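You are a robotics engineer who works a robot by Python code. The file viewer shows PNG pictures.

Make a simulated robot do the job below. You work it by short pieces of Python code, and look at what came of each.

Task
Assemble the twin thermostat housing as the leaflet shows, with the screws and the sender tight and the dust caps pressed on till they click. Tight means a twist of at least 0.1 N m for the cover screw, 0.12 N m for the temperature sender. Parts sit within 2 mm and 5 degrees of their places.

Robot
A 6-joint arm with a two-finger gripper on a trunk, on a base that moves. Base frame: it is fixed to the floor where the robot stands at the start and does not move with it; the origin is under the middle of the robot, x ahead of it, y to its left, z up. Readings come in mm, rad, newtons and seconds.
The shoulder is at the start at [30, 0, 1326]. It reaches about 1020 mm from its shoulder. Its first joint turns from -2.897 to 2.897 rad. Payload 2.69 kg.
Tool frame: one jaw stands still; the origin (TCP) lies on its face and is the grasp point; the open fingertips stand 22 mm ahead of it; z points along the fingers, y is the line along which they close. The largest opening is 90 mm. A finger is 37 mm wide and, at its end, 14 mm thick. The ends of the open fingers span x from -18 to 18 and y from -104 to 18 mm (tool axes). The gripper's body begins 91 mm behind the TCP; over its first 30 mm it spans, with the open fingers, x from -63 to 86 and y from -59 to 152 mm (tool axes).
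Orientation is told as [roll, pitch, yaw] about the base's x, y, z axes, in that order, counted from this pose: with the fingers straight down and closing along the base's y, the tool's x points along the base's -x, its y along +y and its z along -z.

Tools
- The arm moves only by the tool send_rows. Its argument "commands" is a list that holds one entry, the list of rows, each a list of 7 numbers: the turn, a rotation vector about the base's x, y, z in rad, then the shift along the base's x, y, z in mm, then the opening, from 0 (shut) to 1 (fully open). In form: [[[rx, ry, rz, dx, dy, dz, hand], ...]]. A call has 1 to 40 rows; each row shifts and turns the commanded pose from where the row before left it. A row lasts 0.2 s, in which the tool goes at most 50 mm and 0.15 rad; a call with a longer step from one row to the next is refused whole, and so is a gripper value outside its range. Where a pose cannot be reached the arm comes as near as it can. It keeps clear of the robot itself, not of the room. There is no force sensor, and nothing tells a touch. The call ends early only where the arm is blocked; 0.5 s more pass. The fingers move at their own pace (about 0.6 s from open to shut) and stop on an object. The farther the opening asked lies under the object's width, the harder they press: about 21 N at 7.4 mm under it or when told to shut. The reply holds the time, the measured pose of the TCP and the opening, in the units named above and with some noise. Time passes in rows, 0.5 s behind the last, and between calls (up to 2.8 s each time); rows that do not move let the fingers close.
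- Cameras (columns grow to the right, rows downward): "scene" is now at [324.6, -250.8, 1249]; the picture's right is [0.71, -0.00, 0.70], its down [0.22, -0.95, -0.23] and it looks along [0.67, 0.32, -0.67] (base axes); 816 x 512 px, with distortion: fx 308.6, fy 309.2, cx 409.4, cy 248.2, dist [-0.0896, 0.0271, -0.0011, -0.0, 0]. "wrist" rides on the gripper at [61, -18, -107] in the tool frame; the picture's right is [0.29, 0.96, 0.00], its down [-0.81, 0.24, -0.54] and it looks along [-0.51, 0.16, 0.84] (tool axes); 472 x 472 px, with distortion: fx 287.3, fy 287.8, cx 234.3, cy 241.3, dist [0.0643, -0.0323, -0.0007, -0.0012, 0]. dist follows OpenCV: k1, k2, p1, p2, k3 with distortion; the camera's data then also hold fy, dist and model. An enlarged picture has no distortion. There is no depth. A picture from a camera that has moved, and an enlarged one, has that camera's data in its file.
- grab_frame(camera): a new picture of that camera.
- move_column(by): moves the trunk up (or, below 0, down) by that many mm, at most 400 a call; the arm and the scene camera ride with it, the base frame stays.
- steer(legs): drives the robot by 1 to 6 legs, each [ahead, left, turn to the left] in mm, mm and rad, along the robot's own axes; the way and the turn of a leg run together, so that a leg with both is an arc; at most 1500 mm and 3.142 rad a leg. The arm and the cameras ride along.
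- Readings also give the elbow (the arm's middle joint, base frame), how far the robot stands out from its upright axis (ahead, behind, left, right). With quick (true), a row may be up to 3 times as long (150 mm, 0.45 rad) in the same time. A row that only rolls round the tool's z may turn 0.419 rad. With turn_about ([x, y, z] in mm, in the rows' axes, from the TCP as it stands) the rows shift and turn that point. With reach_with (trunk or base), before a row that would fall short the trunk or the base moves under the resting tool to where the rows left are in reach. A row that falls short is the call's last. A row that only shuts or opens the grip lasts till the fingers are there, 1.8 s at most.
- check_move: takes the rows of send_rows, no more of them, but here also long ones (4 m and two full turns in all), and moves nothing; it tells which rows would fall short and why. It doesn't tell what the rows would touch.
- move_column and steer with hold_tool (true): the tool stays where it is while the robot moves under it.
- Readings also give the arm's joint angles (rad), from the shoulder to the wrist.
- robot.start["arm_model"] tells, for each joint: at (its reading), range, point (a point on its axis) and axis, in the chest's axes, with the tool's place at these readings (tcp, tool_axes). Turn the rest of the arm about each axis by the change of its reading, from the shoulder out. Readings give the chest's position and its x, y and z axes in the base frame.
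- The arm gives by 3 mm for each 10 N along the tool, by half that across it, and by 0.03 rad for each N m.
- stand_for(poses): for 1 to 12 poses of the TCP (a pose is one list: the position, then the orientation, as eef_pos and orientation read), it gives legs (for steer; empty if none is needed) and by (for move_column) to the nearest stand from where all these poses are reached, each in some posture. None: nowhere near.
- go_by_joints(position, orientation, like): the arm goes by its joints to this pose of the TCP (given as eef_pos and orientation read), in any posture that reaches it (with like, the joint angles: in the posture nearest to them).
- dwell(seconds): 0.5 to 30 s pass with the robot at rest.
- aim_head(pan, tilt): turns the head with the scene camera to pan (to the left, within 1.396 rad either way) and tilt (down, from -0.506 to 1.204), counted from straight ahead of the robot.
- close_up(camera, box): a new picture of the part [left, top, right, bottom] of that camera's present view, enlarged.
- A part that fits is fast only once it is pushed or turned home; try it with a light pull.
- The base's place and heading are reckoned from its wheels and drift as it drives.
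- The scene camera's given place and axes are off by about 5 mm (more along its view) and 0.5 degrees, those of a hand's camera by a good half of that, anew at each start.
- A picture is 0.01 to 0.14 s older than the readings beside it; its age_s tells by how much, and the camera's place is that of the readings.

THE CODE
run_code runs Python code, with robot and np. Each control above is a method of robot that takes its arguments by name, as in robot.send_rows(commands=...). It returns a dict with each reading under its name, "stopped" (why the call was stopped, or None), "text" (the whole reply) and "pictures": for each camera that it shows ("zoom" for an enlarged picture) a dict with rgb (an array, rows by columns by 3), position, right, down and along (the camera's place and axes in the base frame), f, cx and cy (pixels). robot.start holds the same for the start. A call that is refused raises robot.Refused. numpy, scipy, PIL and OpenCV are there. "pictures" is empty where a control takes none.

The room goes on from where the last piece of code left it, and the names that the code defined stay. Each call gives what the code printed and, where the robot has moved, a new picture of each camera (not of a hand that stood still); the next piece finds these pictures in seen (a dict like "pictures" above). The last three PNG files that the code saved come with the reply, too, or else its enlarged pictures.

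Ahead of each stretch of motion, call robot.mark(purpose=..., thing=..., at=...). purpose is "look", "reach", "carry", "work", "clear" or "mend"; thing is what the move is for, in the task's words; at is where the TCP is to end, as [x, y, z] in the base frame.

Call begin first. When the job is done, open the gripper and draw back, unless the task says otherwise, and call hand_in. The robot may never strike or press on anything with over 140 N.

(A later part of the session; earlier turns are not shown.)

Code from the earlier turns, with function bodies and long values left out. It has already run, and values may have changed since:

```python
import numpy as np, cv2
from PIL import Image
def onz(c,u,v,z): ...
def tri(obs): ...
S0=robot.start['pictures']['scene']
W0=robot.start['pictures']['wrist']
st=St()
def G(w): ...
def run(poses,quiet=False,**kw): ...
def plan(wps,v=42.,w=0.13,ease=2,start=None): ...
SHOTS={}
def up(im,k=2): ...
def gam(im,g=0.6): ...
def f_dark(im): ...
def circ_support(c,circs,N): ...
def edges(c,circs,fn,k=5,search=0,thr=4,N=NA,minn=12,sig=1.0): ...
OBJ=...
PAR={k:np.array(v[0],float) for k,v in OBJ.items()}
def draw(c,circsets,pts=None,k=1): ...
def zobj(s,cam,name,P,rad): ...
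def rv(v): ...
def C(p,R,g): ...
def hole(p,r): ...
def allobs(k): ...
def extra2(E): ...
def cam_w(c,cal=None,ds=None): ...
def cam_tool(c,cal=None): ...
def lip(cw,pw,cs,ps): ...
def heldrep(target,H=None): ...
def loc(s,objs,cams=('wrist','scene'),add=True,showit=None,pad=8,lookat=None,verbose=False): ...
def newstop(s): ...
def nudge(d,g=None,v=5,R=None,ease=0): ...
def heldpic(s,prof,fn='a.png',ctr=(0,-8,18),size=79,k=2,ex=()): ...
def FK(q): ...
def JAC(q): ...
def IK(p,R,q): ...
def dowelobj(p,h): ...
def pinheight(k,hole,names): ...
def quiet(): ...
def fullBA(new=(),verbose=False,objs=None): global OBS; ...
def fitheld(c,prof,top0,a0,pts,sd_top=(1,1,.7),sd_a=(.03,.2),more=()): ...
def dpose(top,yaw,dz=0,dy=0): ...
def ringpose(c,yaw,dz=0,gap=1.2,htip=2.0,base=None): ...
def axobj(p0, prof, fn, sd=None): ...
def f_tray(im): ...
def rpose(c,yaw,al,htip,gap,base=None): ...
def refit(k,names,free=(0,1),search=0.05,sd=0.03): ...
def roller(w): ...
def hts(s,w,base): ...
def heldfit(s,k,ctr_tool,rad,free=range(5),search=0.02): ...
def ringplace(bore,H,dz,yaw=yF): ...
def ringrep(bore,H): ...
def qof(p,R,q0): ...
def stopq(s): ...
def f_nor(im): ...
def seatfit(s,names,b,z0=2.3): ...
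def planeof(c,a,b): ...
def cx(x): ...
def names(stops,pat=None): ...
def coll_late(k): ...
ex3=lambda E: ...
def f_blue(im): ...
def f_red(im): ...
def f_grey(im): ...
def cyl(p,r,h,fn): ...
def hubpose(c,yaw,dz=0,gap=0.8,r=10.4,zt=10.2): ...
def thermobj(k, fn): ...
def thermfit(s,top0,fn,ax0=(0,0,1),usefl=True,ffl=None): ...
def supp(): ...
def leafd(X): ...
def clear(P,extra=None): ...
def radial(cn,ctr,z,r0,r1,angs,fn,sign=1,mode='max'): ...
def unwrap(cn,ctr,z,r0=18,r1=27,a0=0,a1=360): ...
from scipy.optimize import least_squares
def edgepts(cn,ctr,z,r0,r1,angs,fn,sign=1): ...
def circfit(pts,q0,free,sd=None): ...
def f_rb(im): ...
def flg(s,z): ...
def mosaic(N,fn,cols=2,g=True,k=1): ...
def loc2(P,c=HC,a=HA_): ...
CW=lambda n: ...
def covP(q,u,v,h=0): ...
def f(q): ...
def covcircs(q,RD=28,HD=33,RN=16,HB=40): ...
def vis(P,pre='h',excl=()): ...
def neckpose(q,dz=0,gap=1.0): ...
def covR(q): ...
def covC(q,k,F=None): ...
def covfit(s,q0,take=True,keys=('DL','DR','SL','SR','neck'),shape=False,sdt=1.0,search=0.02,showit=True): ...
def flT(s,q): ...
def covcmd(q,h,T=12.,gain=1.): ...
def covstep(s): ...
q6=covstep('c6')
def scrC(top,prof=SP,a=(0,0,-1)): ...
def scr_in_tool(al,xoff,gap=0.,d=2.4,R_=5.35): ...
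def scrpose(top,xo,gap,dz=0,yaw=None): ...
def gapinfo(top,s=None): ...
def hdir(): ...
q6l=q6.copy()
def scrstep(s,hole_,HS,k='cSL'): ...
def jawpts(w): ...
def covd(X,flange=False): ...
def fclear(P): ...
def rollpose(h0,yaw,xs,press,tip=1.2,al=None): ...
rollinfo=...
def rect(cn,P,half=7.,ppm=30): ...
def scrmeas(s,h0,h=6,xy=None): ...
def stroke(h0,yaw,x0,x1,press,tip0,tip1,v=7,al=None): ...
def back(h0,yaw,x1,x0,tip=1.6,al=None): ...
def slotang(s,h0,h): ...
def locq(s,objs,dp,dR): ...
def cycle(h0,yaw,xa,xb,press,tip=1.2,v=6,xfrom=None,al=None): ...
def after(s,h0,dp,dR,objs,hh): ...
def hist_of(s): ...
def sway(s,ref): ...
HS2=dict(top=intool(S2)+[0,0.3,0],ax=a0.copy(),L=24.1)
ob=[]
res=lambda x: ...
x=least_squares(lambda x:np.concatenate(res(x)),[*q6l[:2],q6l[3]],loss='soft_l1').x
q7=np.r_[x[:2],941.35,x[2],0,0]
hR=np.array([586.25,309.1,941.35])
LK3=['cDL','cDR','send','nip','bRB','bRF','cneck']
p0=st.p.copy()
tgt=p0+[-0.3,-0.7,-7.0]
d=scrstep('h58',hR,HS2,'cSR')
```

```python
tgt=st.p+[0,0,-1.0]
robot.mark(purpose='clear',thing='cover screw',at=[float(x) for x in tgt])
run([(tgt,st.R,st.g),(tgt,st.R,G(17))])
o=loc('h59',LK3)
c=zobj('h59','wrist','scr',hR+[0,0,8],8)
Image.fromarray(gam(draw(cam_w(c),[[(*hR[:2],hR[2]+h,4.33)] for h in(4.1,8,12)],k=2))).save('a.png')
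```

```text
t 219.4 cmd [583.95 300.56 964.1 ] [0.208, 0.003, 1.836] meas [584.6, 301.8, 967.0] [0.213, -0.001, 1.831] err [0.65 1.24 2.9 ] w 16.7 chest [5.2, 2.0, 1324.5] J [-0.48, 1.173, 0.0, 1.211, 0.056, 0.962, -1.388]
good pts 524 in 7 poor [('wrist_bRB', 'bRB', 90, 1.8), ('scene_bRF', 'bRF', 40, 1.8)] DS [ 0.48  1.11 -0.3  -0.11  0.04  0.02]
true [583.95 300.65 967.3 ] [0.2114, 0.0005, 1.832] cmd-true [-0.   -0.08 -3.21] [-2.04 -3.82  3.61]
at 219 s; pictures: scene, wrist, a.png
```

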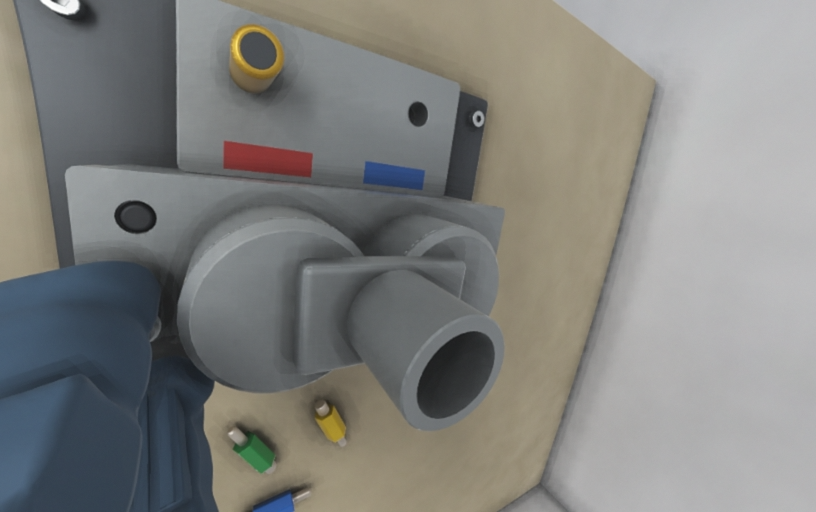

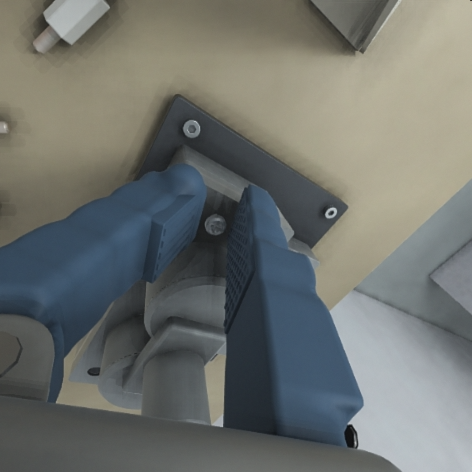

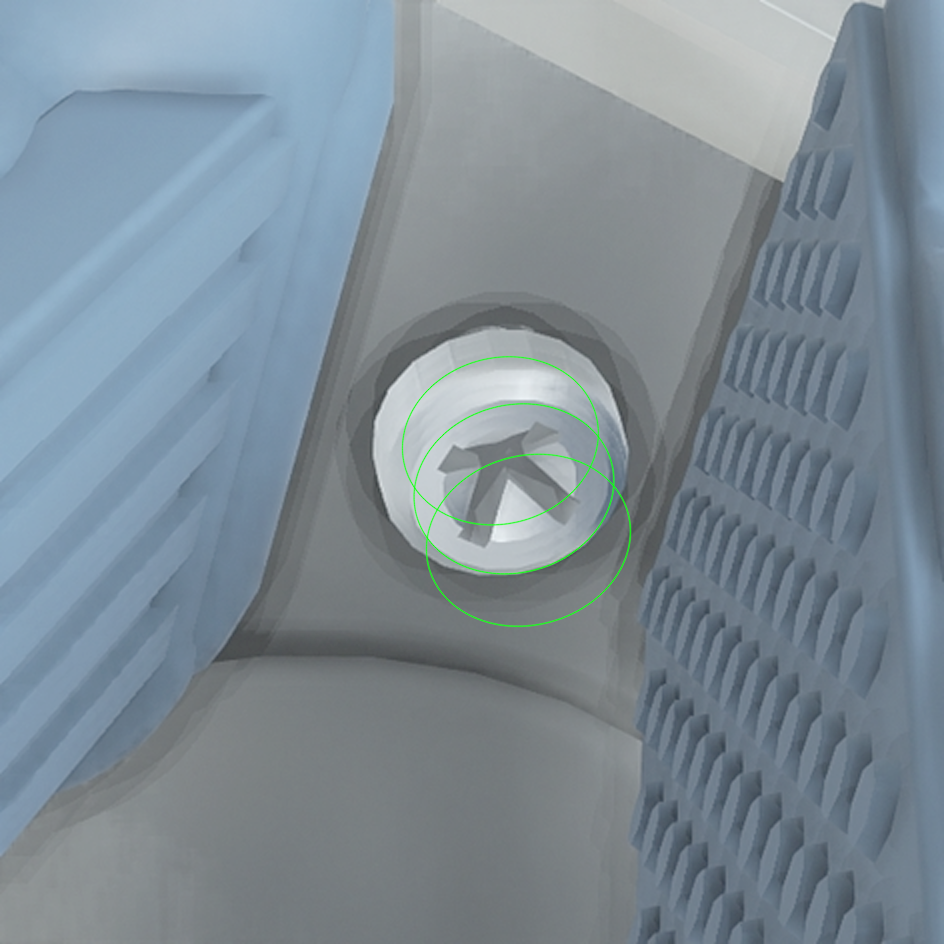

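```python
hRs=np.array([586.6,309.15,941.35])
for yw in(143,145,147):
    P=[(*rollpose(hRs,np.radians(yw),xs,pr),1.) for xs,pr in((-14,-3.5),(-14,-0.5),(0,-.5),(8,-.5),(10,-.5),(12,-.5))];print('R',yw,fclear(P),clear(P))
yRr=np.radians(145);st.dp=np.array([0.0,-0.1,-2.5]);st.dR=rv(np.array([-2.5,-3,3.])/1000)
W=[C(*rollpose(hRs,np.radians(109),-8,-3.5,tip=9,al=np.radians(7)),G(30)),C(*rollpose(hRs,np.radians(122),-9,-4,tip=10),G(80)),C(*rollpose(hRs,np.radians(139),-11,-3.5,tip=7),1.),C(*rollpose(hRs,yRr,-13,-2.6,tip=2.4),1.)]
P=plan(W,v=8,w=0.12,ease=1);Pt=[(p-st.dp,R,g) for p,R,g in P];print(len(P),fclear(Pt),clear(Pt),[round(x[2]*90) for x in P])
```

```text
R 143 [(17.2, 16.6, 22), (15.0, 18.3, 21), (7.0, 12.8, 19), (4.3, 7.8, 19), (3.9, 6.4, 18), (3.7, 5.1, 18)] [9, 9, 22, 30, 32, 33]
R 145 [(17.5, 15.5, 22), (15.2, 17.1, 21), (7.7, 11.9, 19), (5.3, 5.9, 18), (5.0, 4.8, 18), (4.7, 3.6, 18)] [7, 8, 21, 28, 30, 32]
R 147 [(17.8, 14.4, 22), (15.5, 16.0, 22), (8.3, 9.9, 19), (6.2, 4.4, 18), (6.0, 3.4, 18), (5.8, 1.5, 18)] [6, 8, 19, 26, 28, 30]
8 [(5.1, 6.3, 22), (6.7, 11.3, 27), (8.8, 19.2, 28), (10.7, 25.8, 28), (12.6, 23.7, 28), (14.4, 21.6, 26), (15.5, 18.1, 23), (16.3, 16.1, 23)] [15, 17, 18, 20, 21, 19, 18, 9] [22, 39, 61, 81, 84, 88, 90, 90]
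at 219 s; pictures: none, as the robot has not moved
```

```python
yRr=np.radians(143)
W=[C(*rollpose(hRs,np.radians(109),-8,-3.5,tip=9,al=np.radians(7)),G(30)),C(*rollpose(hRs,np.radians(122),-9,-4,tip=10),G(80)),C(*rollpose(hRs,np.radians(138),-11,-3.5,tip=7),1.),C(*rollpose(hRs,yRr,-13,-2.6,tip=2.4),1.)]
P=plan(W,v=8,w=0.12,ease=1)
robot.mark(purpose='reach',thing='cover screw',at=[float(x) for x in P[-1][0]])
run(P)
LKR=['cDR','nip','bRB','bRF','cneck']
o=loc('h60',LKR);rollinfo(hRs);zobj('h60','wrist','scr',hRs+[0,0,6],8)
mosaic([rect('h60_wrist_scr',hRs+[0,0,7.8]),gam(SHOTS['h60_wrist_scr']['rgb'])],'a.png')
```

```text
t 221.6 cmd [592.65 295.48 965.13] [0.053, 0.004, 2.499] meas [593.3, 296.4, 966.9] [0.053, 0.001, 2.496] err [0.65 0.92 1.77] w 90.1 chest [4.9, 2.0, 1324.6] J [-0.492, 1.096, 0.0, 1.375, -0.035, 0.716, -1.976]
good pts 425 in 6 poor [('scene_bRF', 'bRF', 90, 1.0)] DS [ 0.53  0.31  0.03 -0.33 -0.1  -0.25]
true [592.08 294.66 967.69] [0.0534, 0.0009, 2.4969] cmd-true [ 0.57  0.82 -2.55] [-1.13 -2.9   1.91]
xs -13.11 press -3.71 tip 2.45
at 222 s; pictures: scene, wrist, a.png
```

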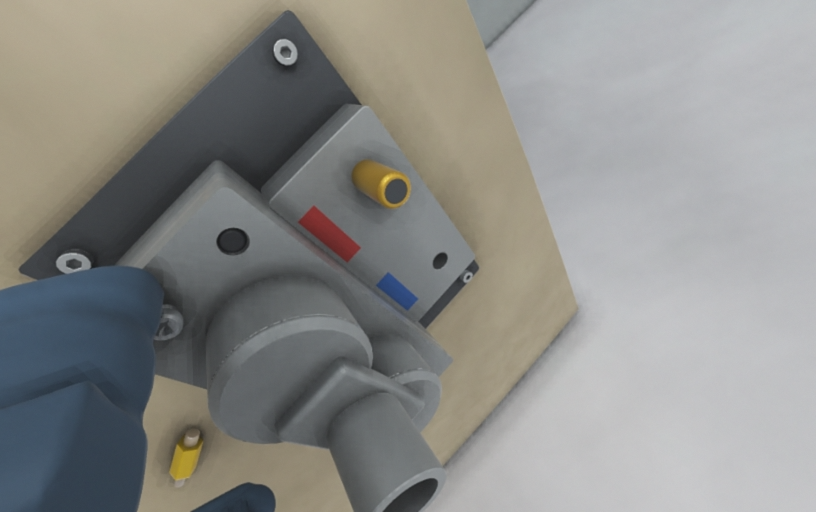

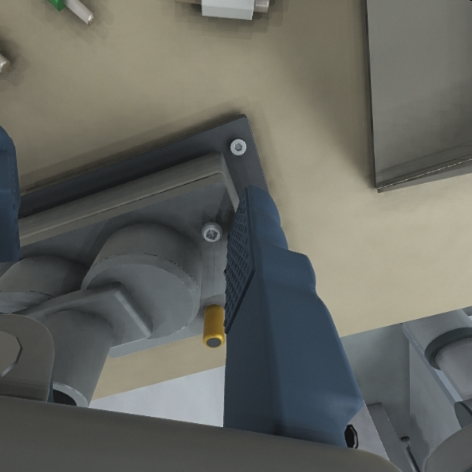

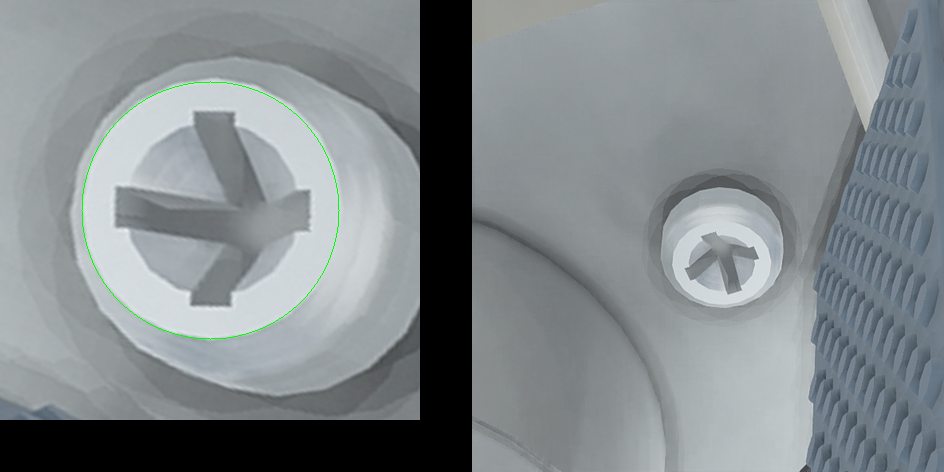

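```python
DPR=np.array([0.4,0.6,-2.5]);DRR=rv(np.array([-1.5,-3,2.])/1000);st.dp=DPR.copy();st.dR=DRR.copy()
P=[C(*rollpose(hRs,yRr,-13,1.5,2.2),1.)]+stroke(hRs,yRr,-13,14,4.0,2.2,2.0,v=6)
robot.mark(purpose='work',thing='cover screw',at=[float(x) for x in P[-1][0]])
run(P,quiet=True);im1=after('h61',hRs,DPR,DRR,LKR,7.1)
run(cycle(hRs,yRr,-13,14,4.0,tip=2.0));im2=after('h62',hRs,DPR,DRR,LKR,6.4)
mosaic([im1,im2,gam(SHOTS['h62_wrist_scr']['rgb'])],'b.png',cols=3)
```

```text
h61 n 6 deflection (tool) [-1.21 -4.03 -0.73] rot [10.  -1.1 -3.3]
xs 12.75 press -0.36 tip 1.53
t 225.7 cmd [575.46 317.7  964.73] [0.052, 0.003, 2.498] meas [573.9, 314.4, 965.8] [0.063, 0.003, 2.494] err [-1.56 -3.3   1.07] w 90.1 chest [4.8, 1.7, 1325.0] J [-0.536, 1.093, 0.0, 1.393, -0.038, 0.712, -1.925]
h62 n 5 deflection (tool) [-0.53 -4.06 -1.09] rot [10.3 -0.  -3.5]
xs 13.46 press -0.42 tip 1.18
at 226 s; pictures: scene, wrist, b.png
```

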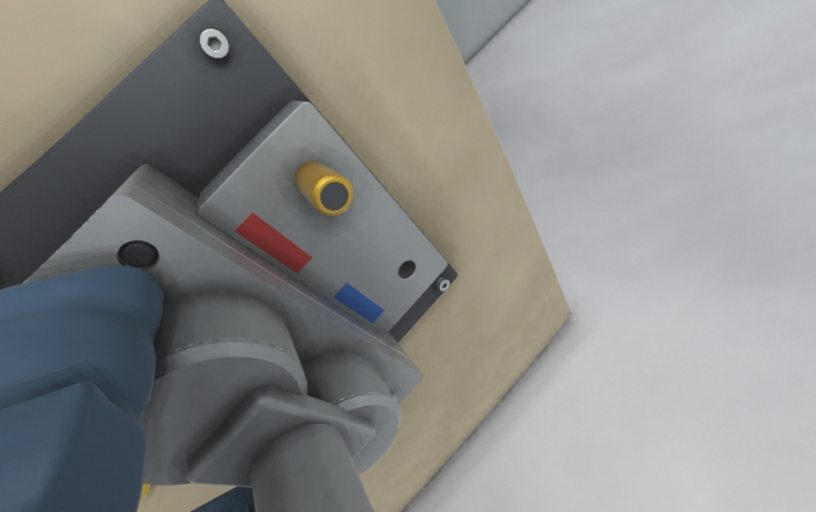

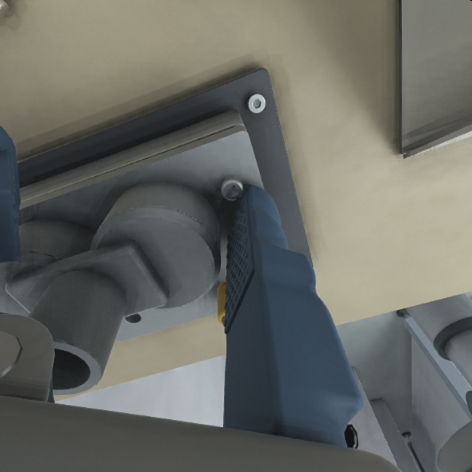

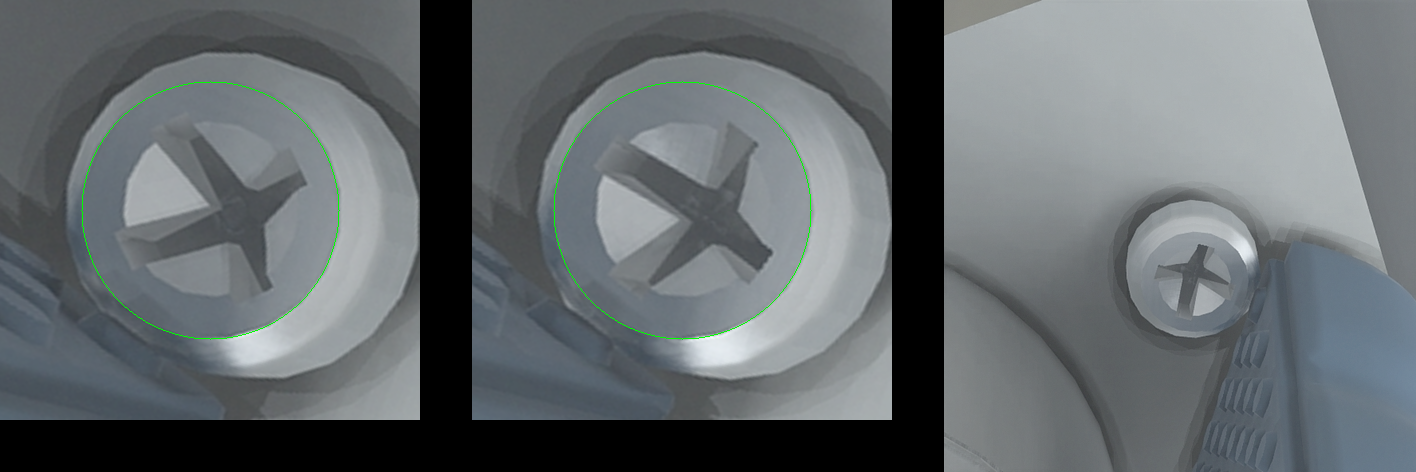

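```python
robot.mark(purpose='work',thing='cover screw',at=[float(x) for x in P[-1][0]])
ims=[]
for i,(hh,tp) in enumerate(((5.75,1.9),(5.05,1.7),(4.4,1.5))):
    run(cycle(hRs,yRr,-13,14,4.2,tip=tp),quiet=True);ims.append(after(f'h{63+i}',hRs,DPR,DRR,LKR,hh))
mosaic(ims,'b.png',cols=3)
```

```text
h63 n 5 deflection (tool) [ 0.33 -4.01 -0.86] rot [12.2 -0.  -4.2]
xs 14.32 press -0.21 tip 1.32
h64 n 5 deflection (tool) [-0.04 -4.11 -0.77] rot [11.2 -0.4 -3.2]
xs 13.94 press -0.26 tip 1.20
h65 n 5 deflection (tool) [ 1.29 -4.31 -1.62] rot [ 8.3 -0.2 -1.7]
xs 15.28 press -0.42 tip 0.15
at 233 s; pictures: scene, wrist, b.png
```

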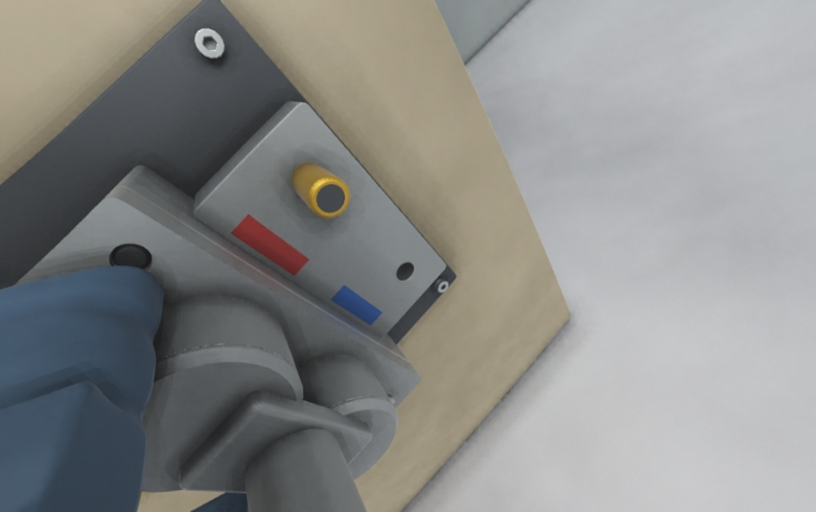

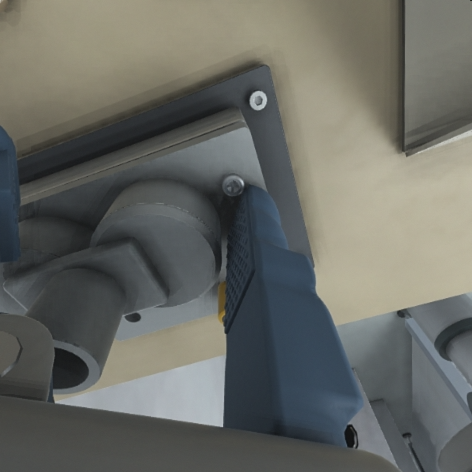

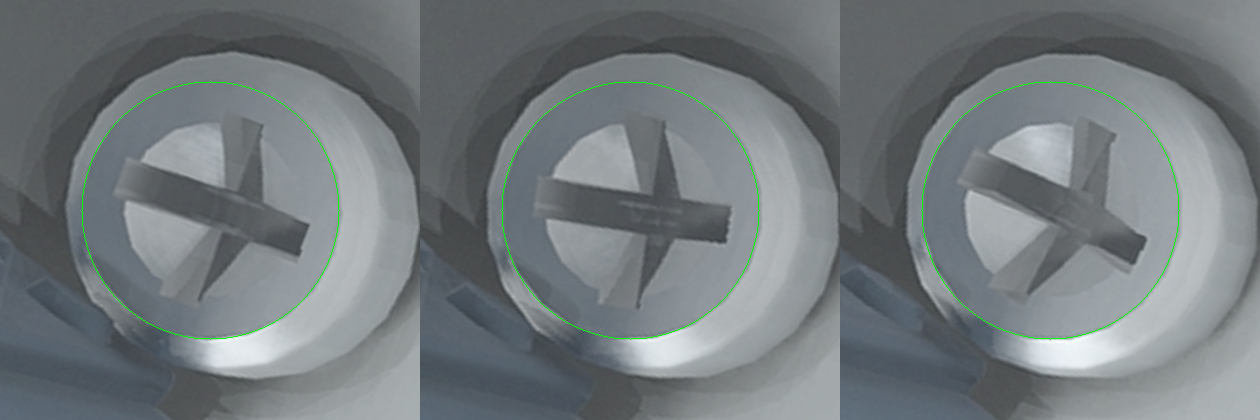

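```python
robot.mark(purpose='work',thing='cover screw',at=[float(x) for x in rollpose(hRs,yRr,4,0)[0]])
run(cycle(hRs,yRr,-13,-2,5.2,tip=1.7,v=3.7,xfrom=14),quiet=True);ims=[after('h66',hRs,DPR,DRR,LKR,4.0)]
run(stroke(hRs,yRr,-2,4,5.2,1.7,1.7,v=3)[1:],quiet=True);ims.append(after('h67',hRs,DPR,DRR,LKR,4.0))
mosaic(ims,'b.png',cols=3)
```

```text
h66 n 9 deflection (tool) [-1.4  -4.86 -1.08] rot [12.9 -0.4  1.5]
xs -3.41 press -0.03 tip 0.95
h67 n 7 deflection (tool) [-0.31 -4.84 -1.04] rot [12.7  0.5 -1.4]
xs 3.70 press -0.01 tip 0.99
at 237 s; pictures: scene, wrist, b.png
```

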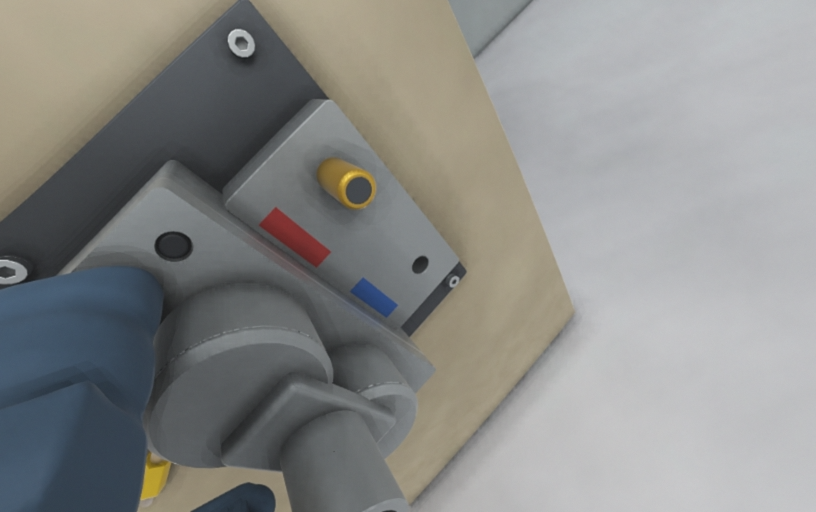

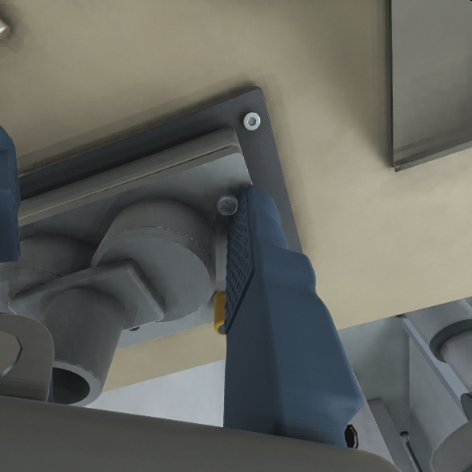

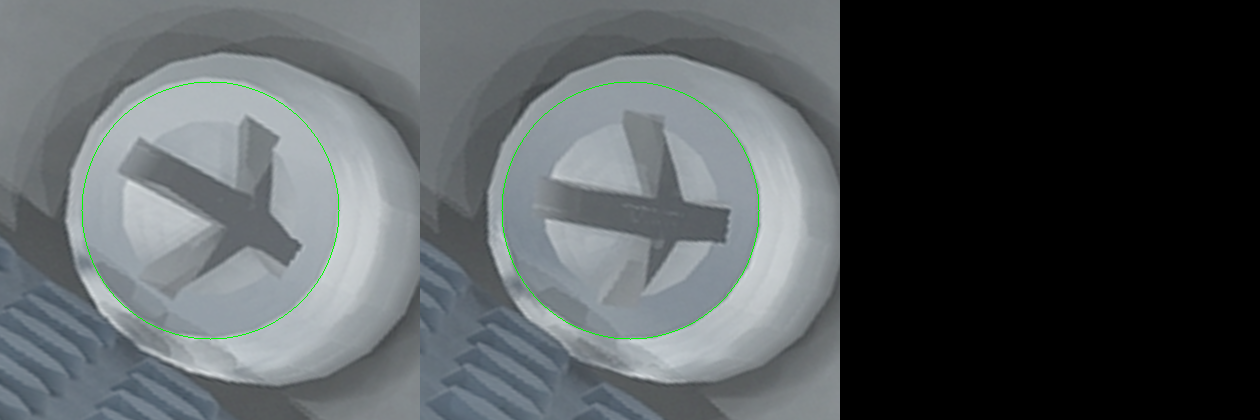

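```python
robot.mark(purpose='work',thing='cover screw',at=[float(x) for x in rollpose(hRs,yRr,11,0)[0]])
run(stroke(hRs,yRr,4,11,5.2,1.7,1.7,v=3)[1:],quiet=True);ims.append(after('h68',hRs,DPR,DRR,LKR,4.0))
mosaic(ims,'b.png',cols=3)
```

```text
h68 n 6 deflection (tool) [-1.73 -4.81 -1.08] rot [12.2 -0.  -3.3]
xs 9.26 press 0.00 tip 0.94
at 238 s; pictures: scene, wrist, b.png
```

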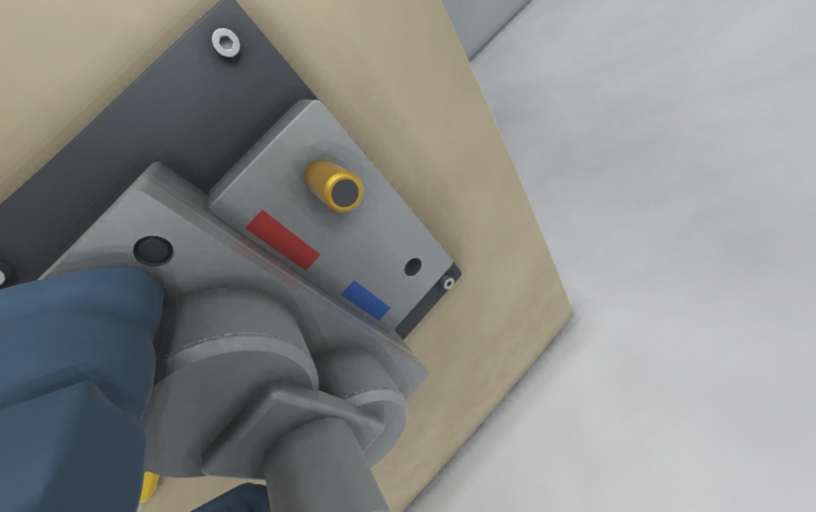

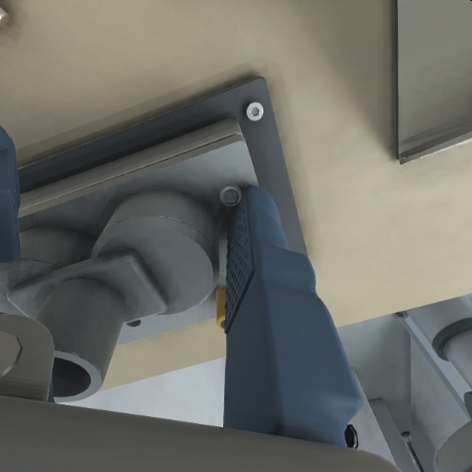

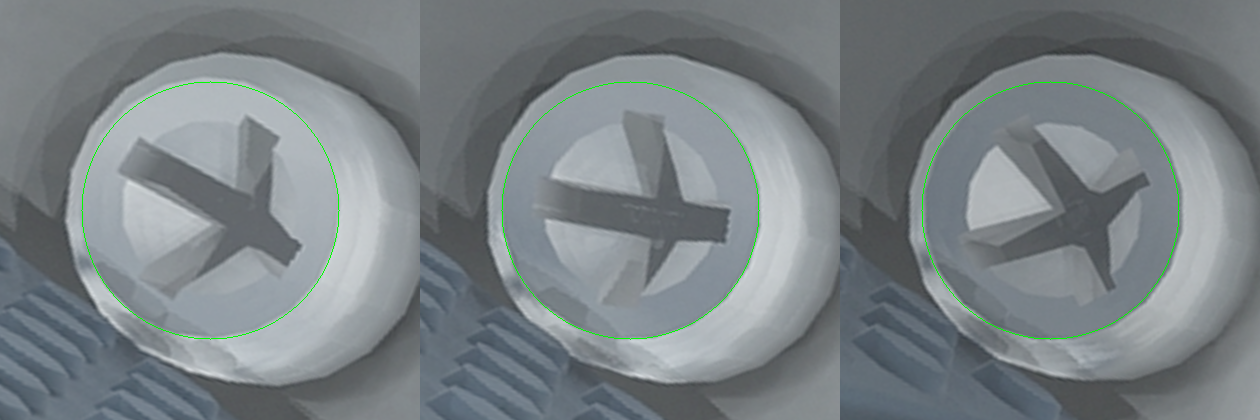

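```python
robot.mark(purpose='work',thing='cover screw',at=[float(x) for x in rollpose(hRs,yRr,4,0)[0]])
run(cycle(hRs,yRr,-10,-3,5.2,tip=1.6,v=3.5,xfrom=10),quiet=True);ims=[ims[-1],after('h69',hRs,DPR,DRR,LKR,3.7)]
run(stroke(hRs,yRr,-3,3,5.2,1.6,1.6,v=3)[1:],quiet=True);ims.append(after('h70',hRs,DPR,DRR,LKR,3.7))
mosaic(ims,'b.png',cols=3)
```

```text
h69 n 9 deflection (tool) [-1.78 -5.15 -1.36] rot [10.6 -2.   1.4]
xs -4.83 press -0.28 tip 0.58
h70 n 7 deflection (tool) [-1.05 -5.25 -1.66] rot [11.5 -1.7 -1.1]
xs 1.90 press -0.42 tip 0.29
at 240 s; pictures: scene, wrist, b.png
```

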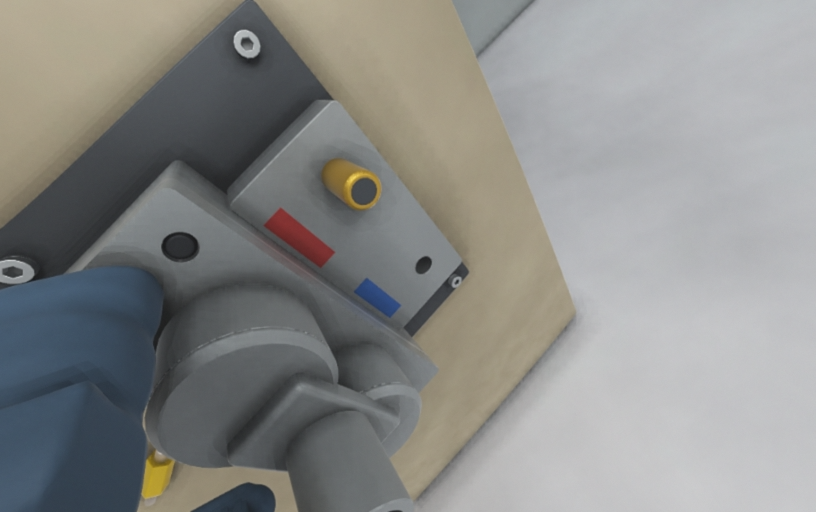

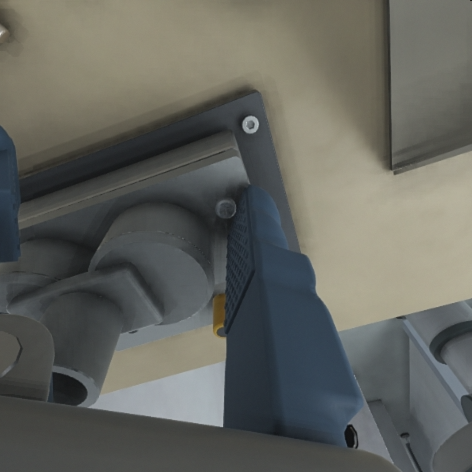

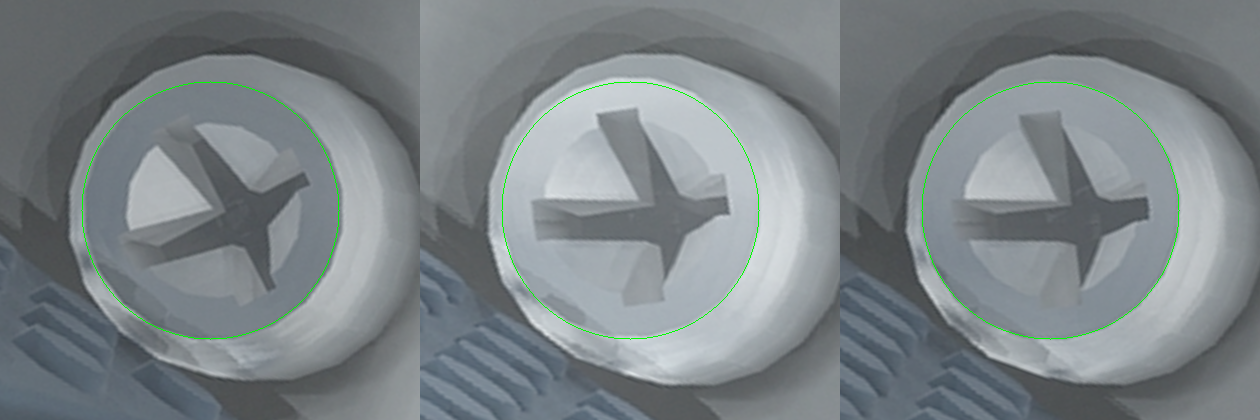

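```python
am=robot.start['arm_model'];print(am)
c1,c11,c12=CW('h1_scene'),CW('h11_scene'),CW('h12_scene')
for nm,c,pts in(('wall h1',c1,[(577,20),(576,200),(572,380)]),('wall h11',c11,[(622,8),(655,90),(678,165)]),('wall h12',c12,[(591,8),(640,150),(672,310)])):
    print(nm,[onz(c,u,v,880).round(0).tolist() for u,v in pts])
print('plate corner',tri([(c1,446,253),(c11,461,133),(c12,486,234)]),onz(c1,446,253,882))
print('gusset foot',tri([(c1,446,326),(c11,518,206),(c12,524,315)]))
print('leaf corner',tri([(c1,252,316),(c11,329,372),(c12,295,440)]))
print('gusset front',tri([(c11,434,365),(c12,403,462)]))
print('blue box',tri([(c11,612,213),(c12,612,344)]),tri([(c11,717,219),(c12,714,370)]))
print('plugs',[onz(c1,u,v,887).round(0).tolist() for u,v in((462,173),(393,192),(464,82),(413,97),(401,33))])
Image.fromarray(up(gam(SHOTS['h12_scene']['rgb']),2)).save('a.png')
mosaic([up(gam(SHOTS[n]['rgb']),2) for n in('h1_wrist','h11_wrist')],'b.png')
```

```text
{'at': [1.02905, 0.46042, 0.0, 2.0909, -0.00017, 0.58887, -1.02905], 'range': [[-2.86234, 2.86234], [-1.46608, 2.05949], [0.0, 0.0], [0.03491, 2.56563], [-2.86234, 2.86234], [-2.00713, 2.00713], [-3.00197, 3.00197]], 'point': [[28.1, 2.4, -172.4], [27.8, 2.8, 0.7], [55.5, -43.3, 109.9], [138.4, -181.3, 347.1], [189.9, -266.7, 269.8], [263.3, -388.6, 58.7], [263.5, -388.8, -11.3]], 'axis': [[0.0016, -0.0021, -1.0], [0.8568, 0.5156, 0.0003], [0.0, 0.0, 0.0], [0.8568, 0.5156, 0.0003], [0.2883, -0.4787, -0.8293], [0.8568, 0.5157, 0.0002], [0.0023, -0.0033, -1.0]], 'slides': [False, False, False, False, False, False, False], 'tcp': [263.8, -389.4, -179.3], 'tool_axes': [[-1.0, 0.0, -0.0023], [0.0, 1.0, -0.0033], [0.0023, -0.0033, -1.0]]}
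wall h1 [[976.0, 430.0, 880.0], [965.0, 202.0, 880.0], [964.0, -113.0, 880.0]]
wall h11 [[967.0, 92.0, 880.0], [964.0, -23.0, 880.0], [947.0, -155.0, 880.0]]
wall h12 [[975.0, 270.0, 880.0], [980.0, 104.0, 880.0], [944.0, -150.0, 880.0]]
plate corner (array([729.07, 192.4 , 882.08]), [0.34, 0.61, 0.46]) [729.53 192.39 882.  ]
gusset foot (array([715.39, 112.6 , 886.43]), [0.53, 0.09, 0.62])
leaf corner (array([539.36, 195.13, 880.76]), [0.28, 0.65, 0.55])
gusset front (array([564.66, 103.62, 872.17]), [0.06, 0.06])
blue box (array([747.39,  53.48, 931.04]), [0.19, 0.19]) (array([765.51,  26.74, 991.91]), [2.36, 2.36])
plugs [[758.0, 271.0, 887.0], [678.0, 266.0, 887.0], [773.0, 356.0, 887.0], [712.0, 345.0, 887.0], [710.0, 396.0, 887.0]]
at 240 s; pictures: a.png, b.png
```

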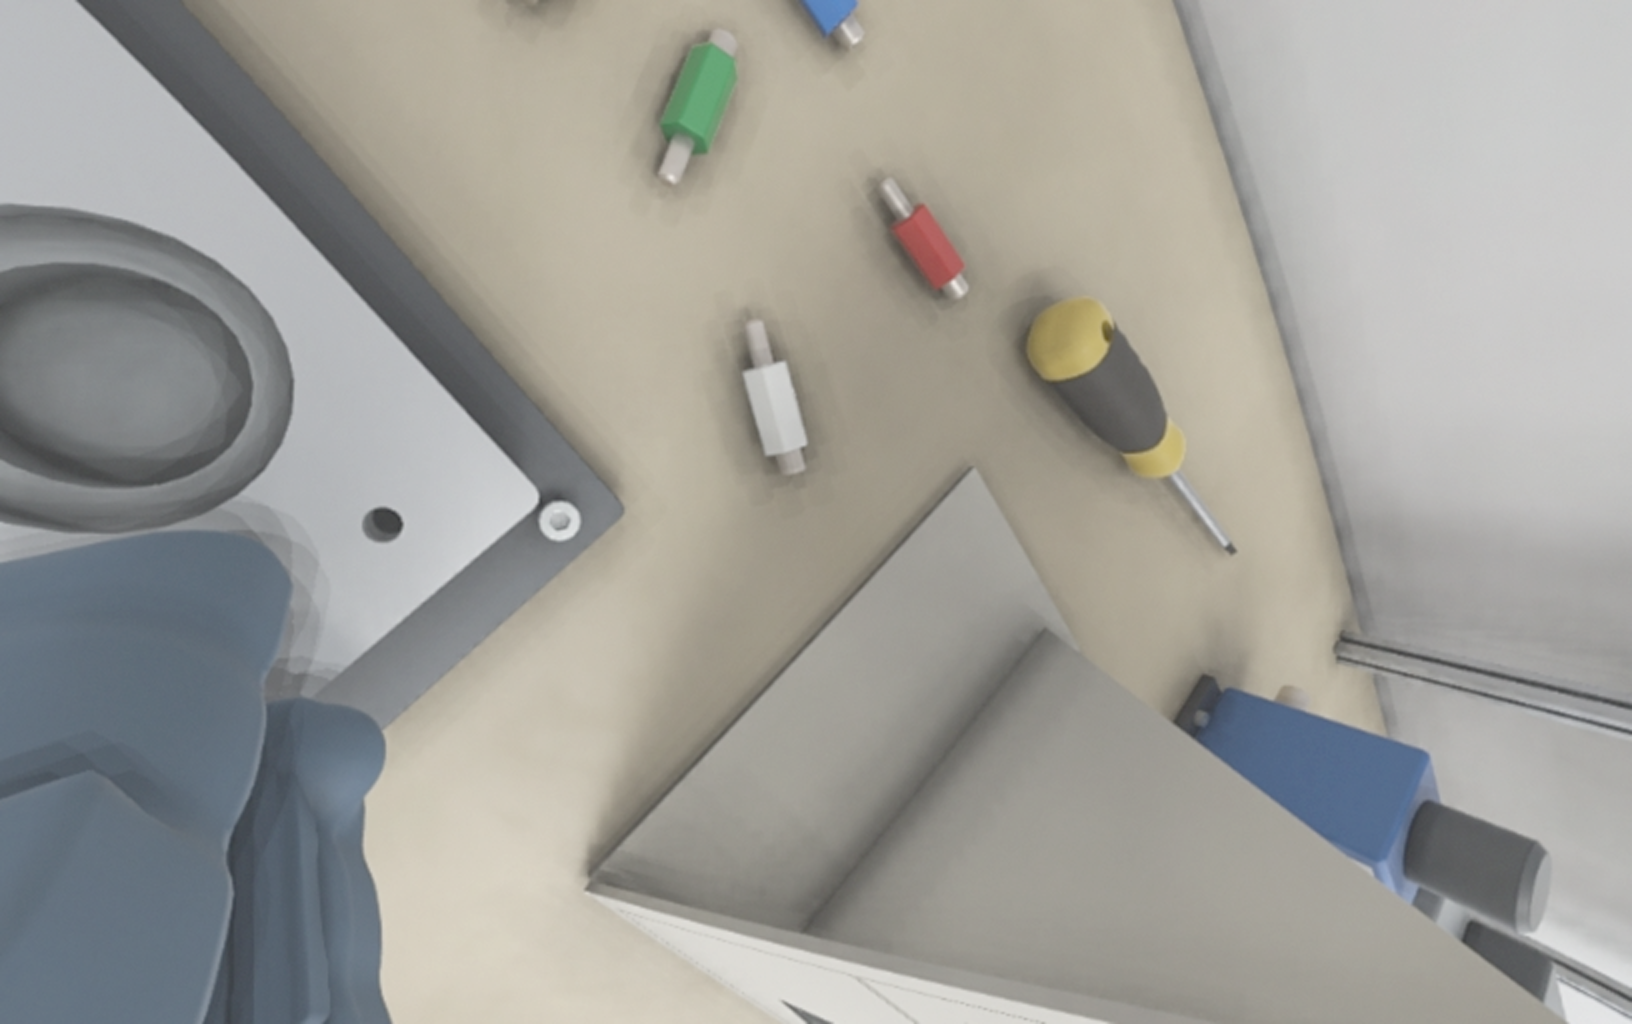

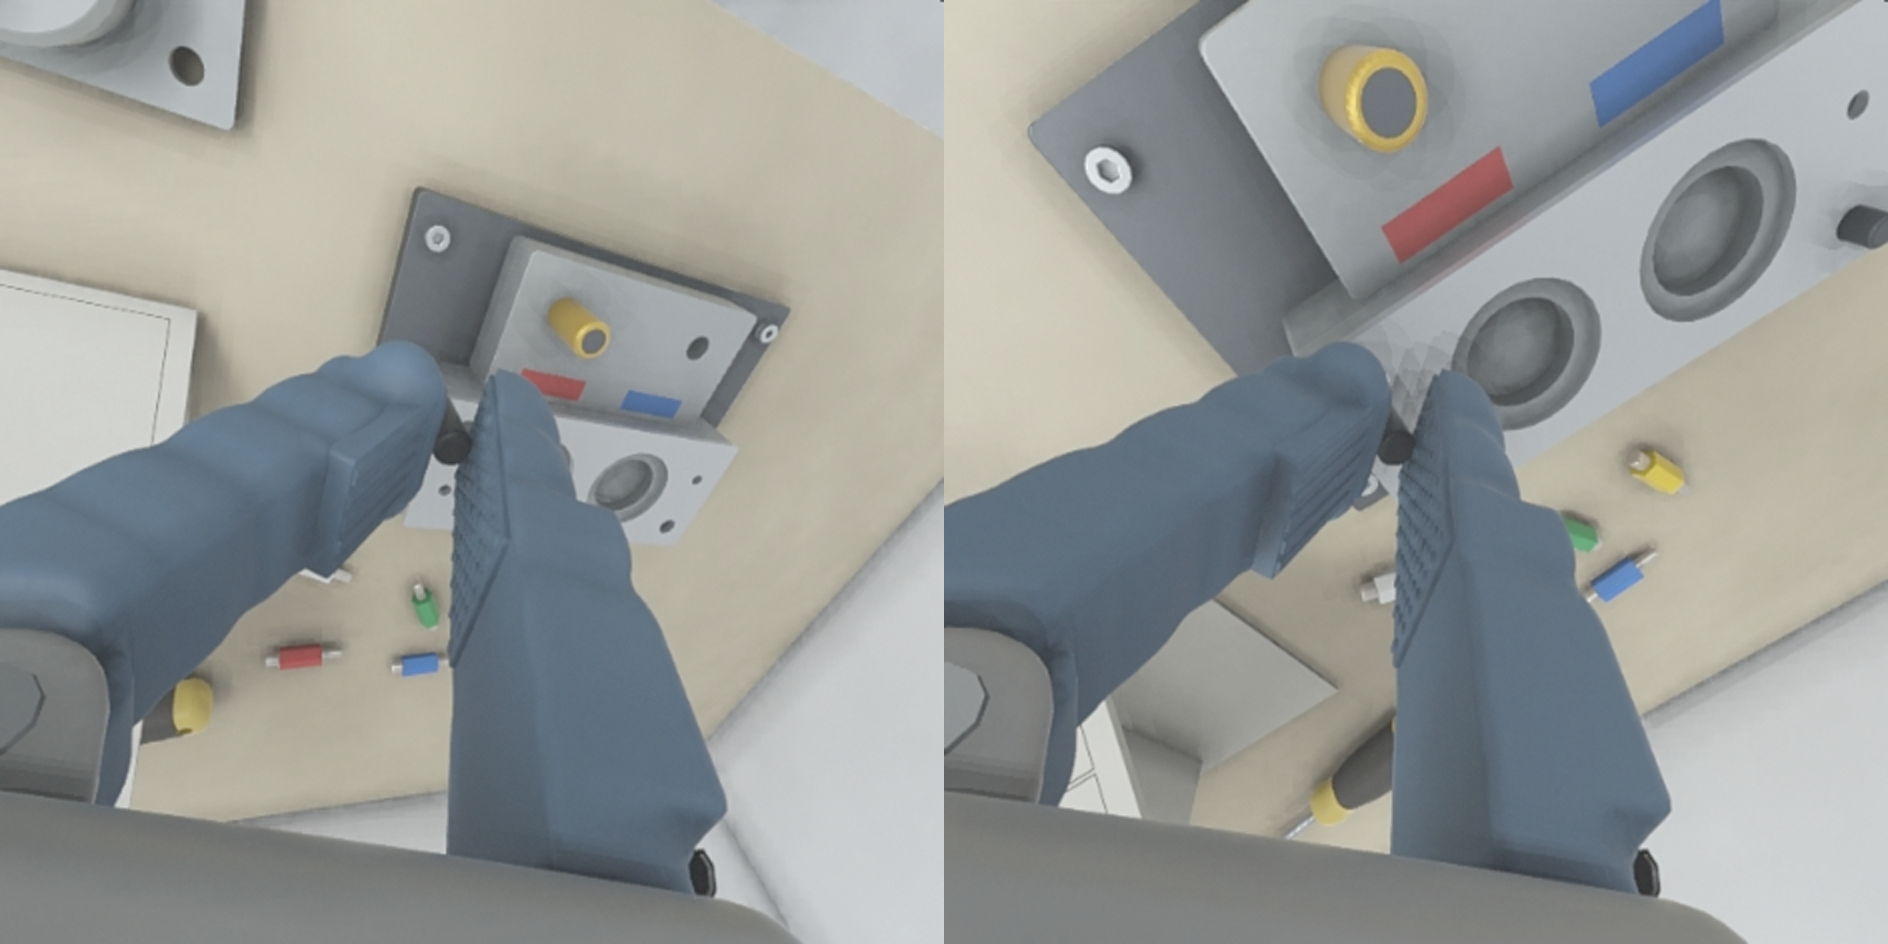

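```python
print(type(S0),type(W0))
mosaic([gam(S0['rgb']),gam(W0['rgb']),'m1_wrist','c1_wrist','t27_wrist','h15_scene'],'a.png')
for pose in ([[797,162,908,0,0,-1.2]],[[797,162,908,0,0,-1.2],[780,250,1050,0,0,-1.2]]):
    try: print(robot.stand_for(poses=pose)['text'])
    except Exception as e: print(e)
c=CW('c1_wrist');print([onz(c,u,v,880).round(0).tolist() for u,v in((375,2),(300,140),(215,290),(152,412))])
c=CW('c1_scene');print([onz(c,u,v,880).round(0).tolist() for u,v in((5,118),(380,122),(662,138),(555,390))]);print([onz(c,u,v,0).round(0).tolist() for u,v in((385,104),(510,122),(600,131))])
```

```text
<class 'dict'> <class 'dict'>
legs: [[150.0, 75.0, 0.0]]
by: -100.0
legs: [[150.0, 75.0, 0.0]]
by: -100.0
[[369.0, -3.0, 880.0], [371.0, 83.0, 880.0], [378.0, 250.0, 880.0], [381.0, 505.0, 880.0]]
[[370.0, 85.0, 880.0], [372.0, 257.0, 880.0], [382.0, 739.0, 880.0], [1003.0, 783.0, 880.0]]
[[425.0, 725.0, 0.0], [476.0, 1408.0, 0.0], [505.0, 2285.0, 0.0]]
at 240 s; pictures: scene, wrist, a.png
```

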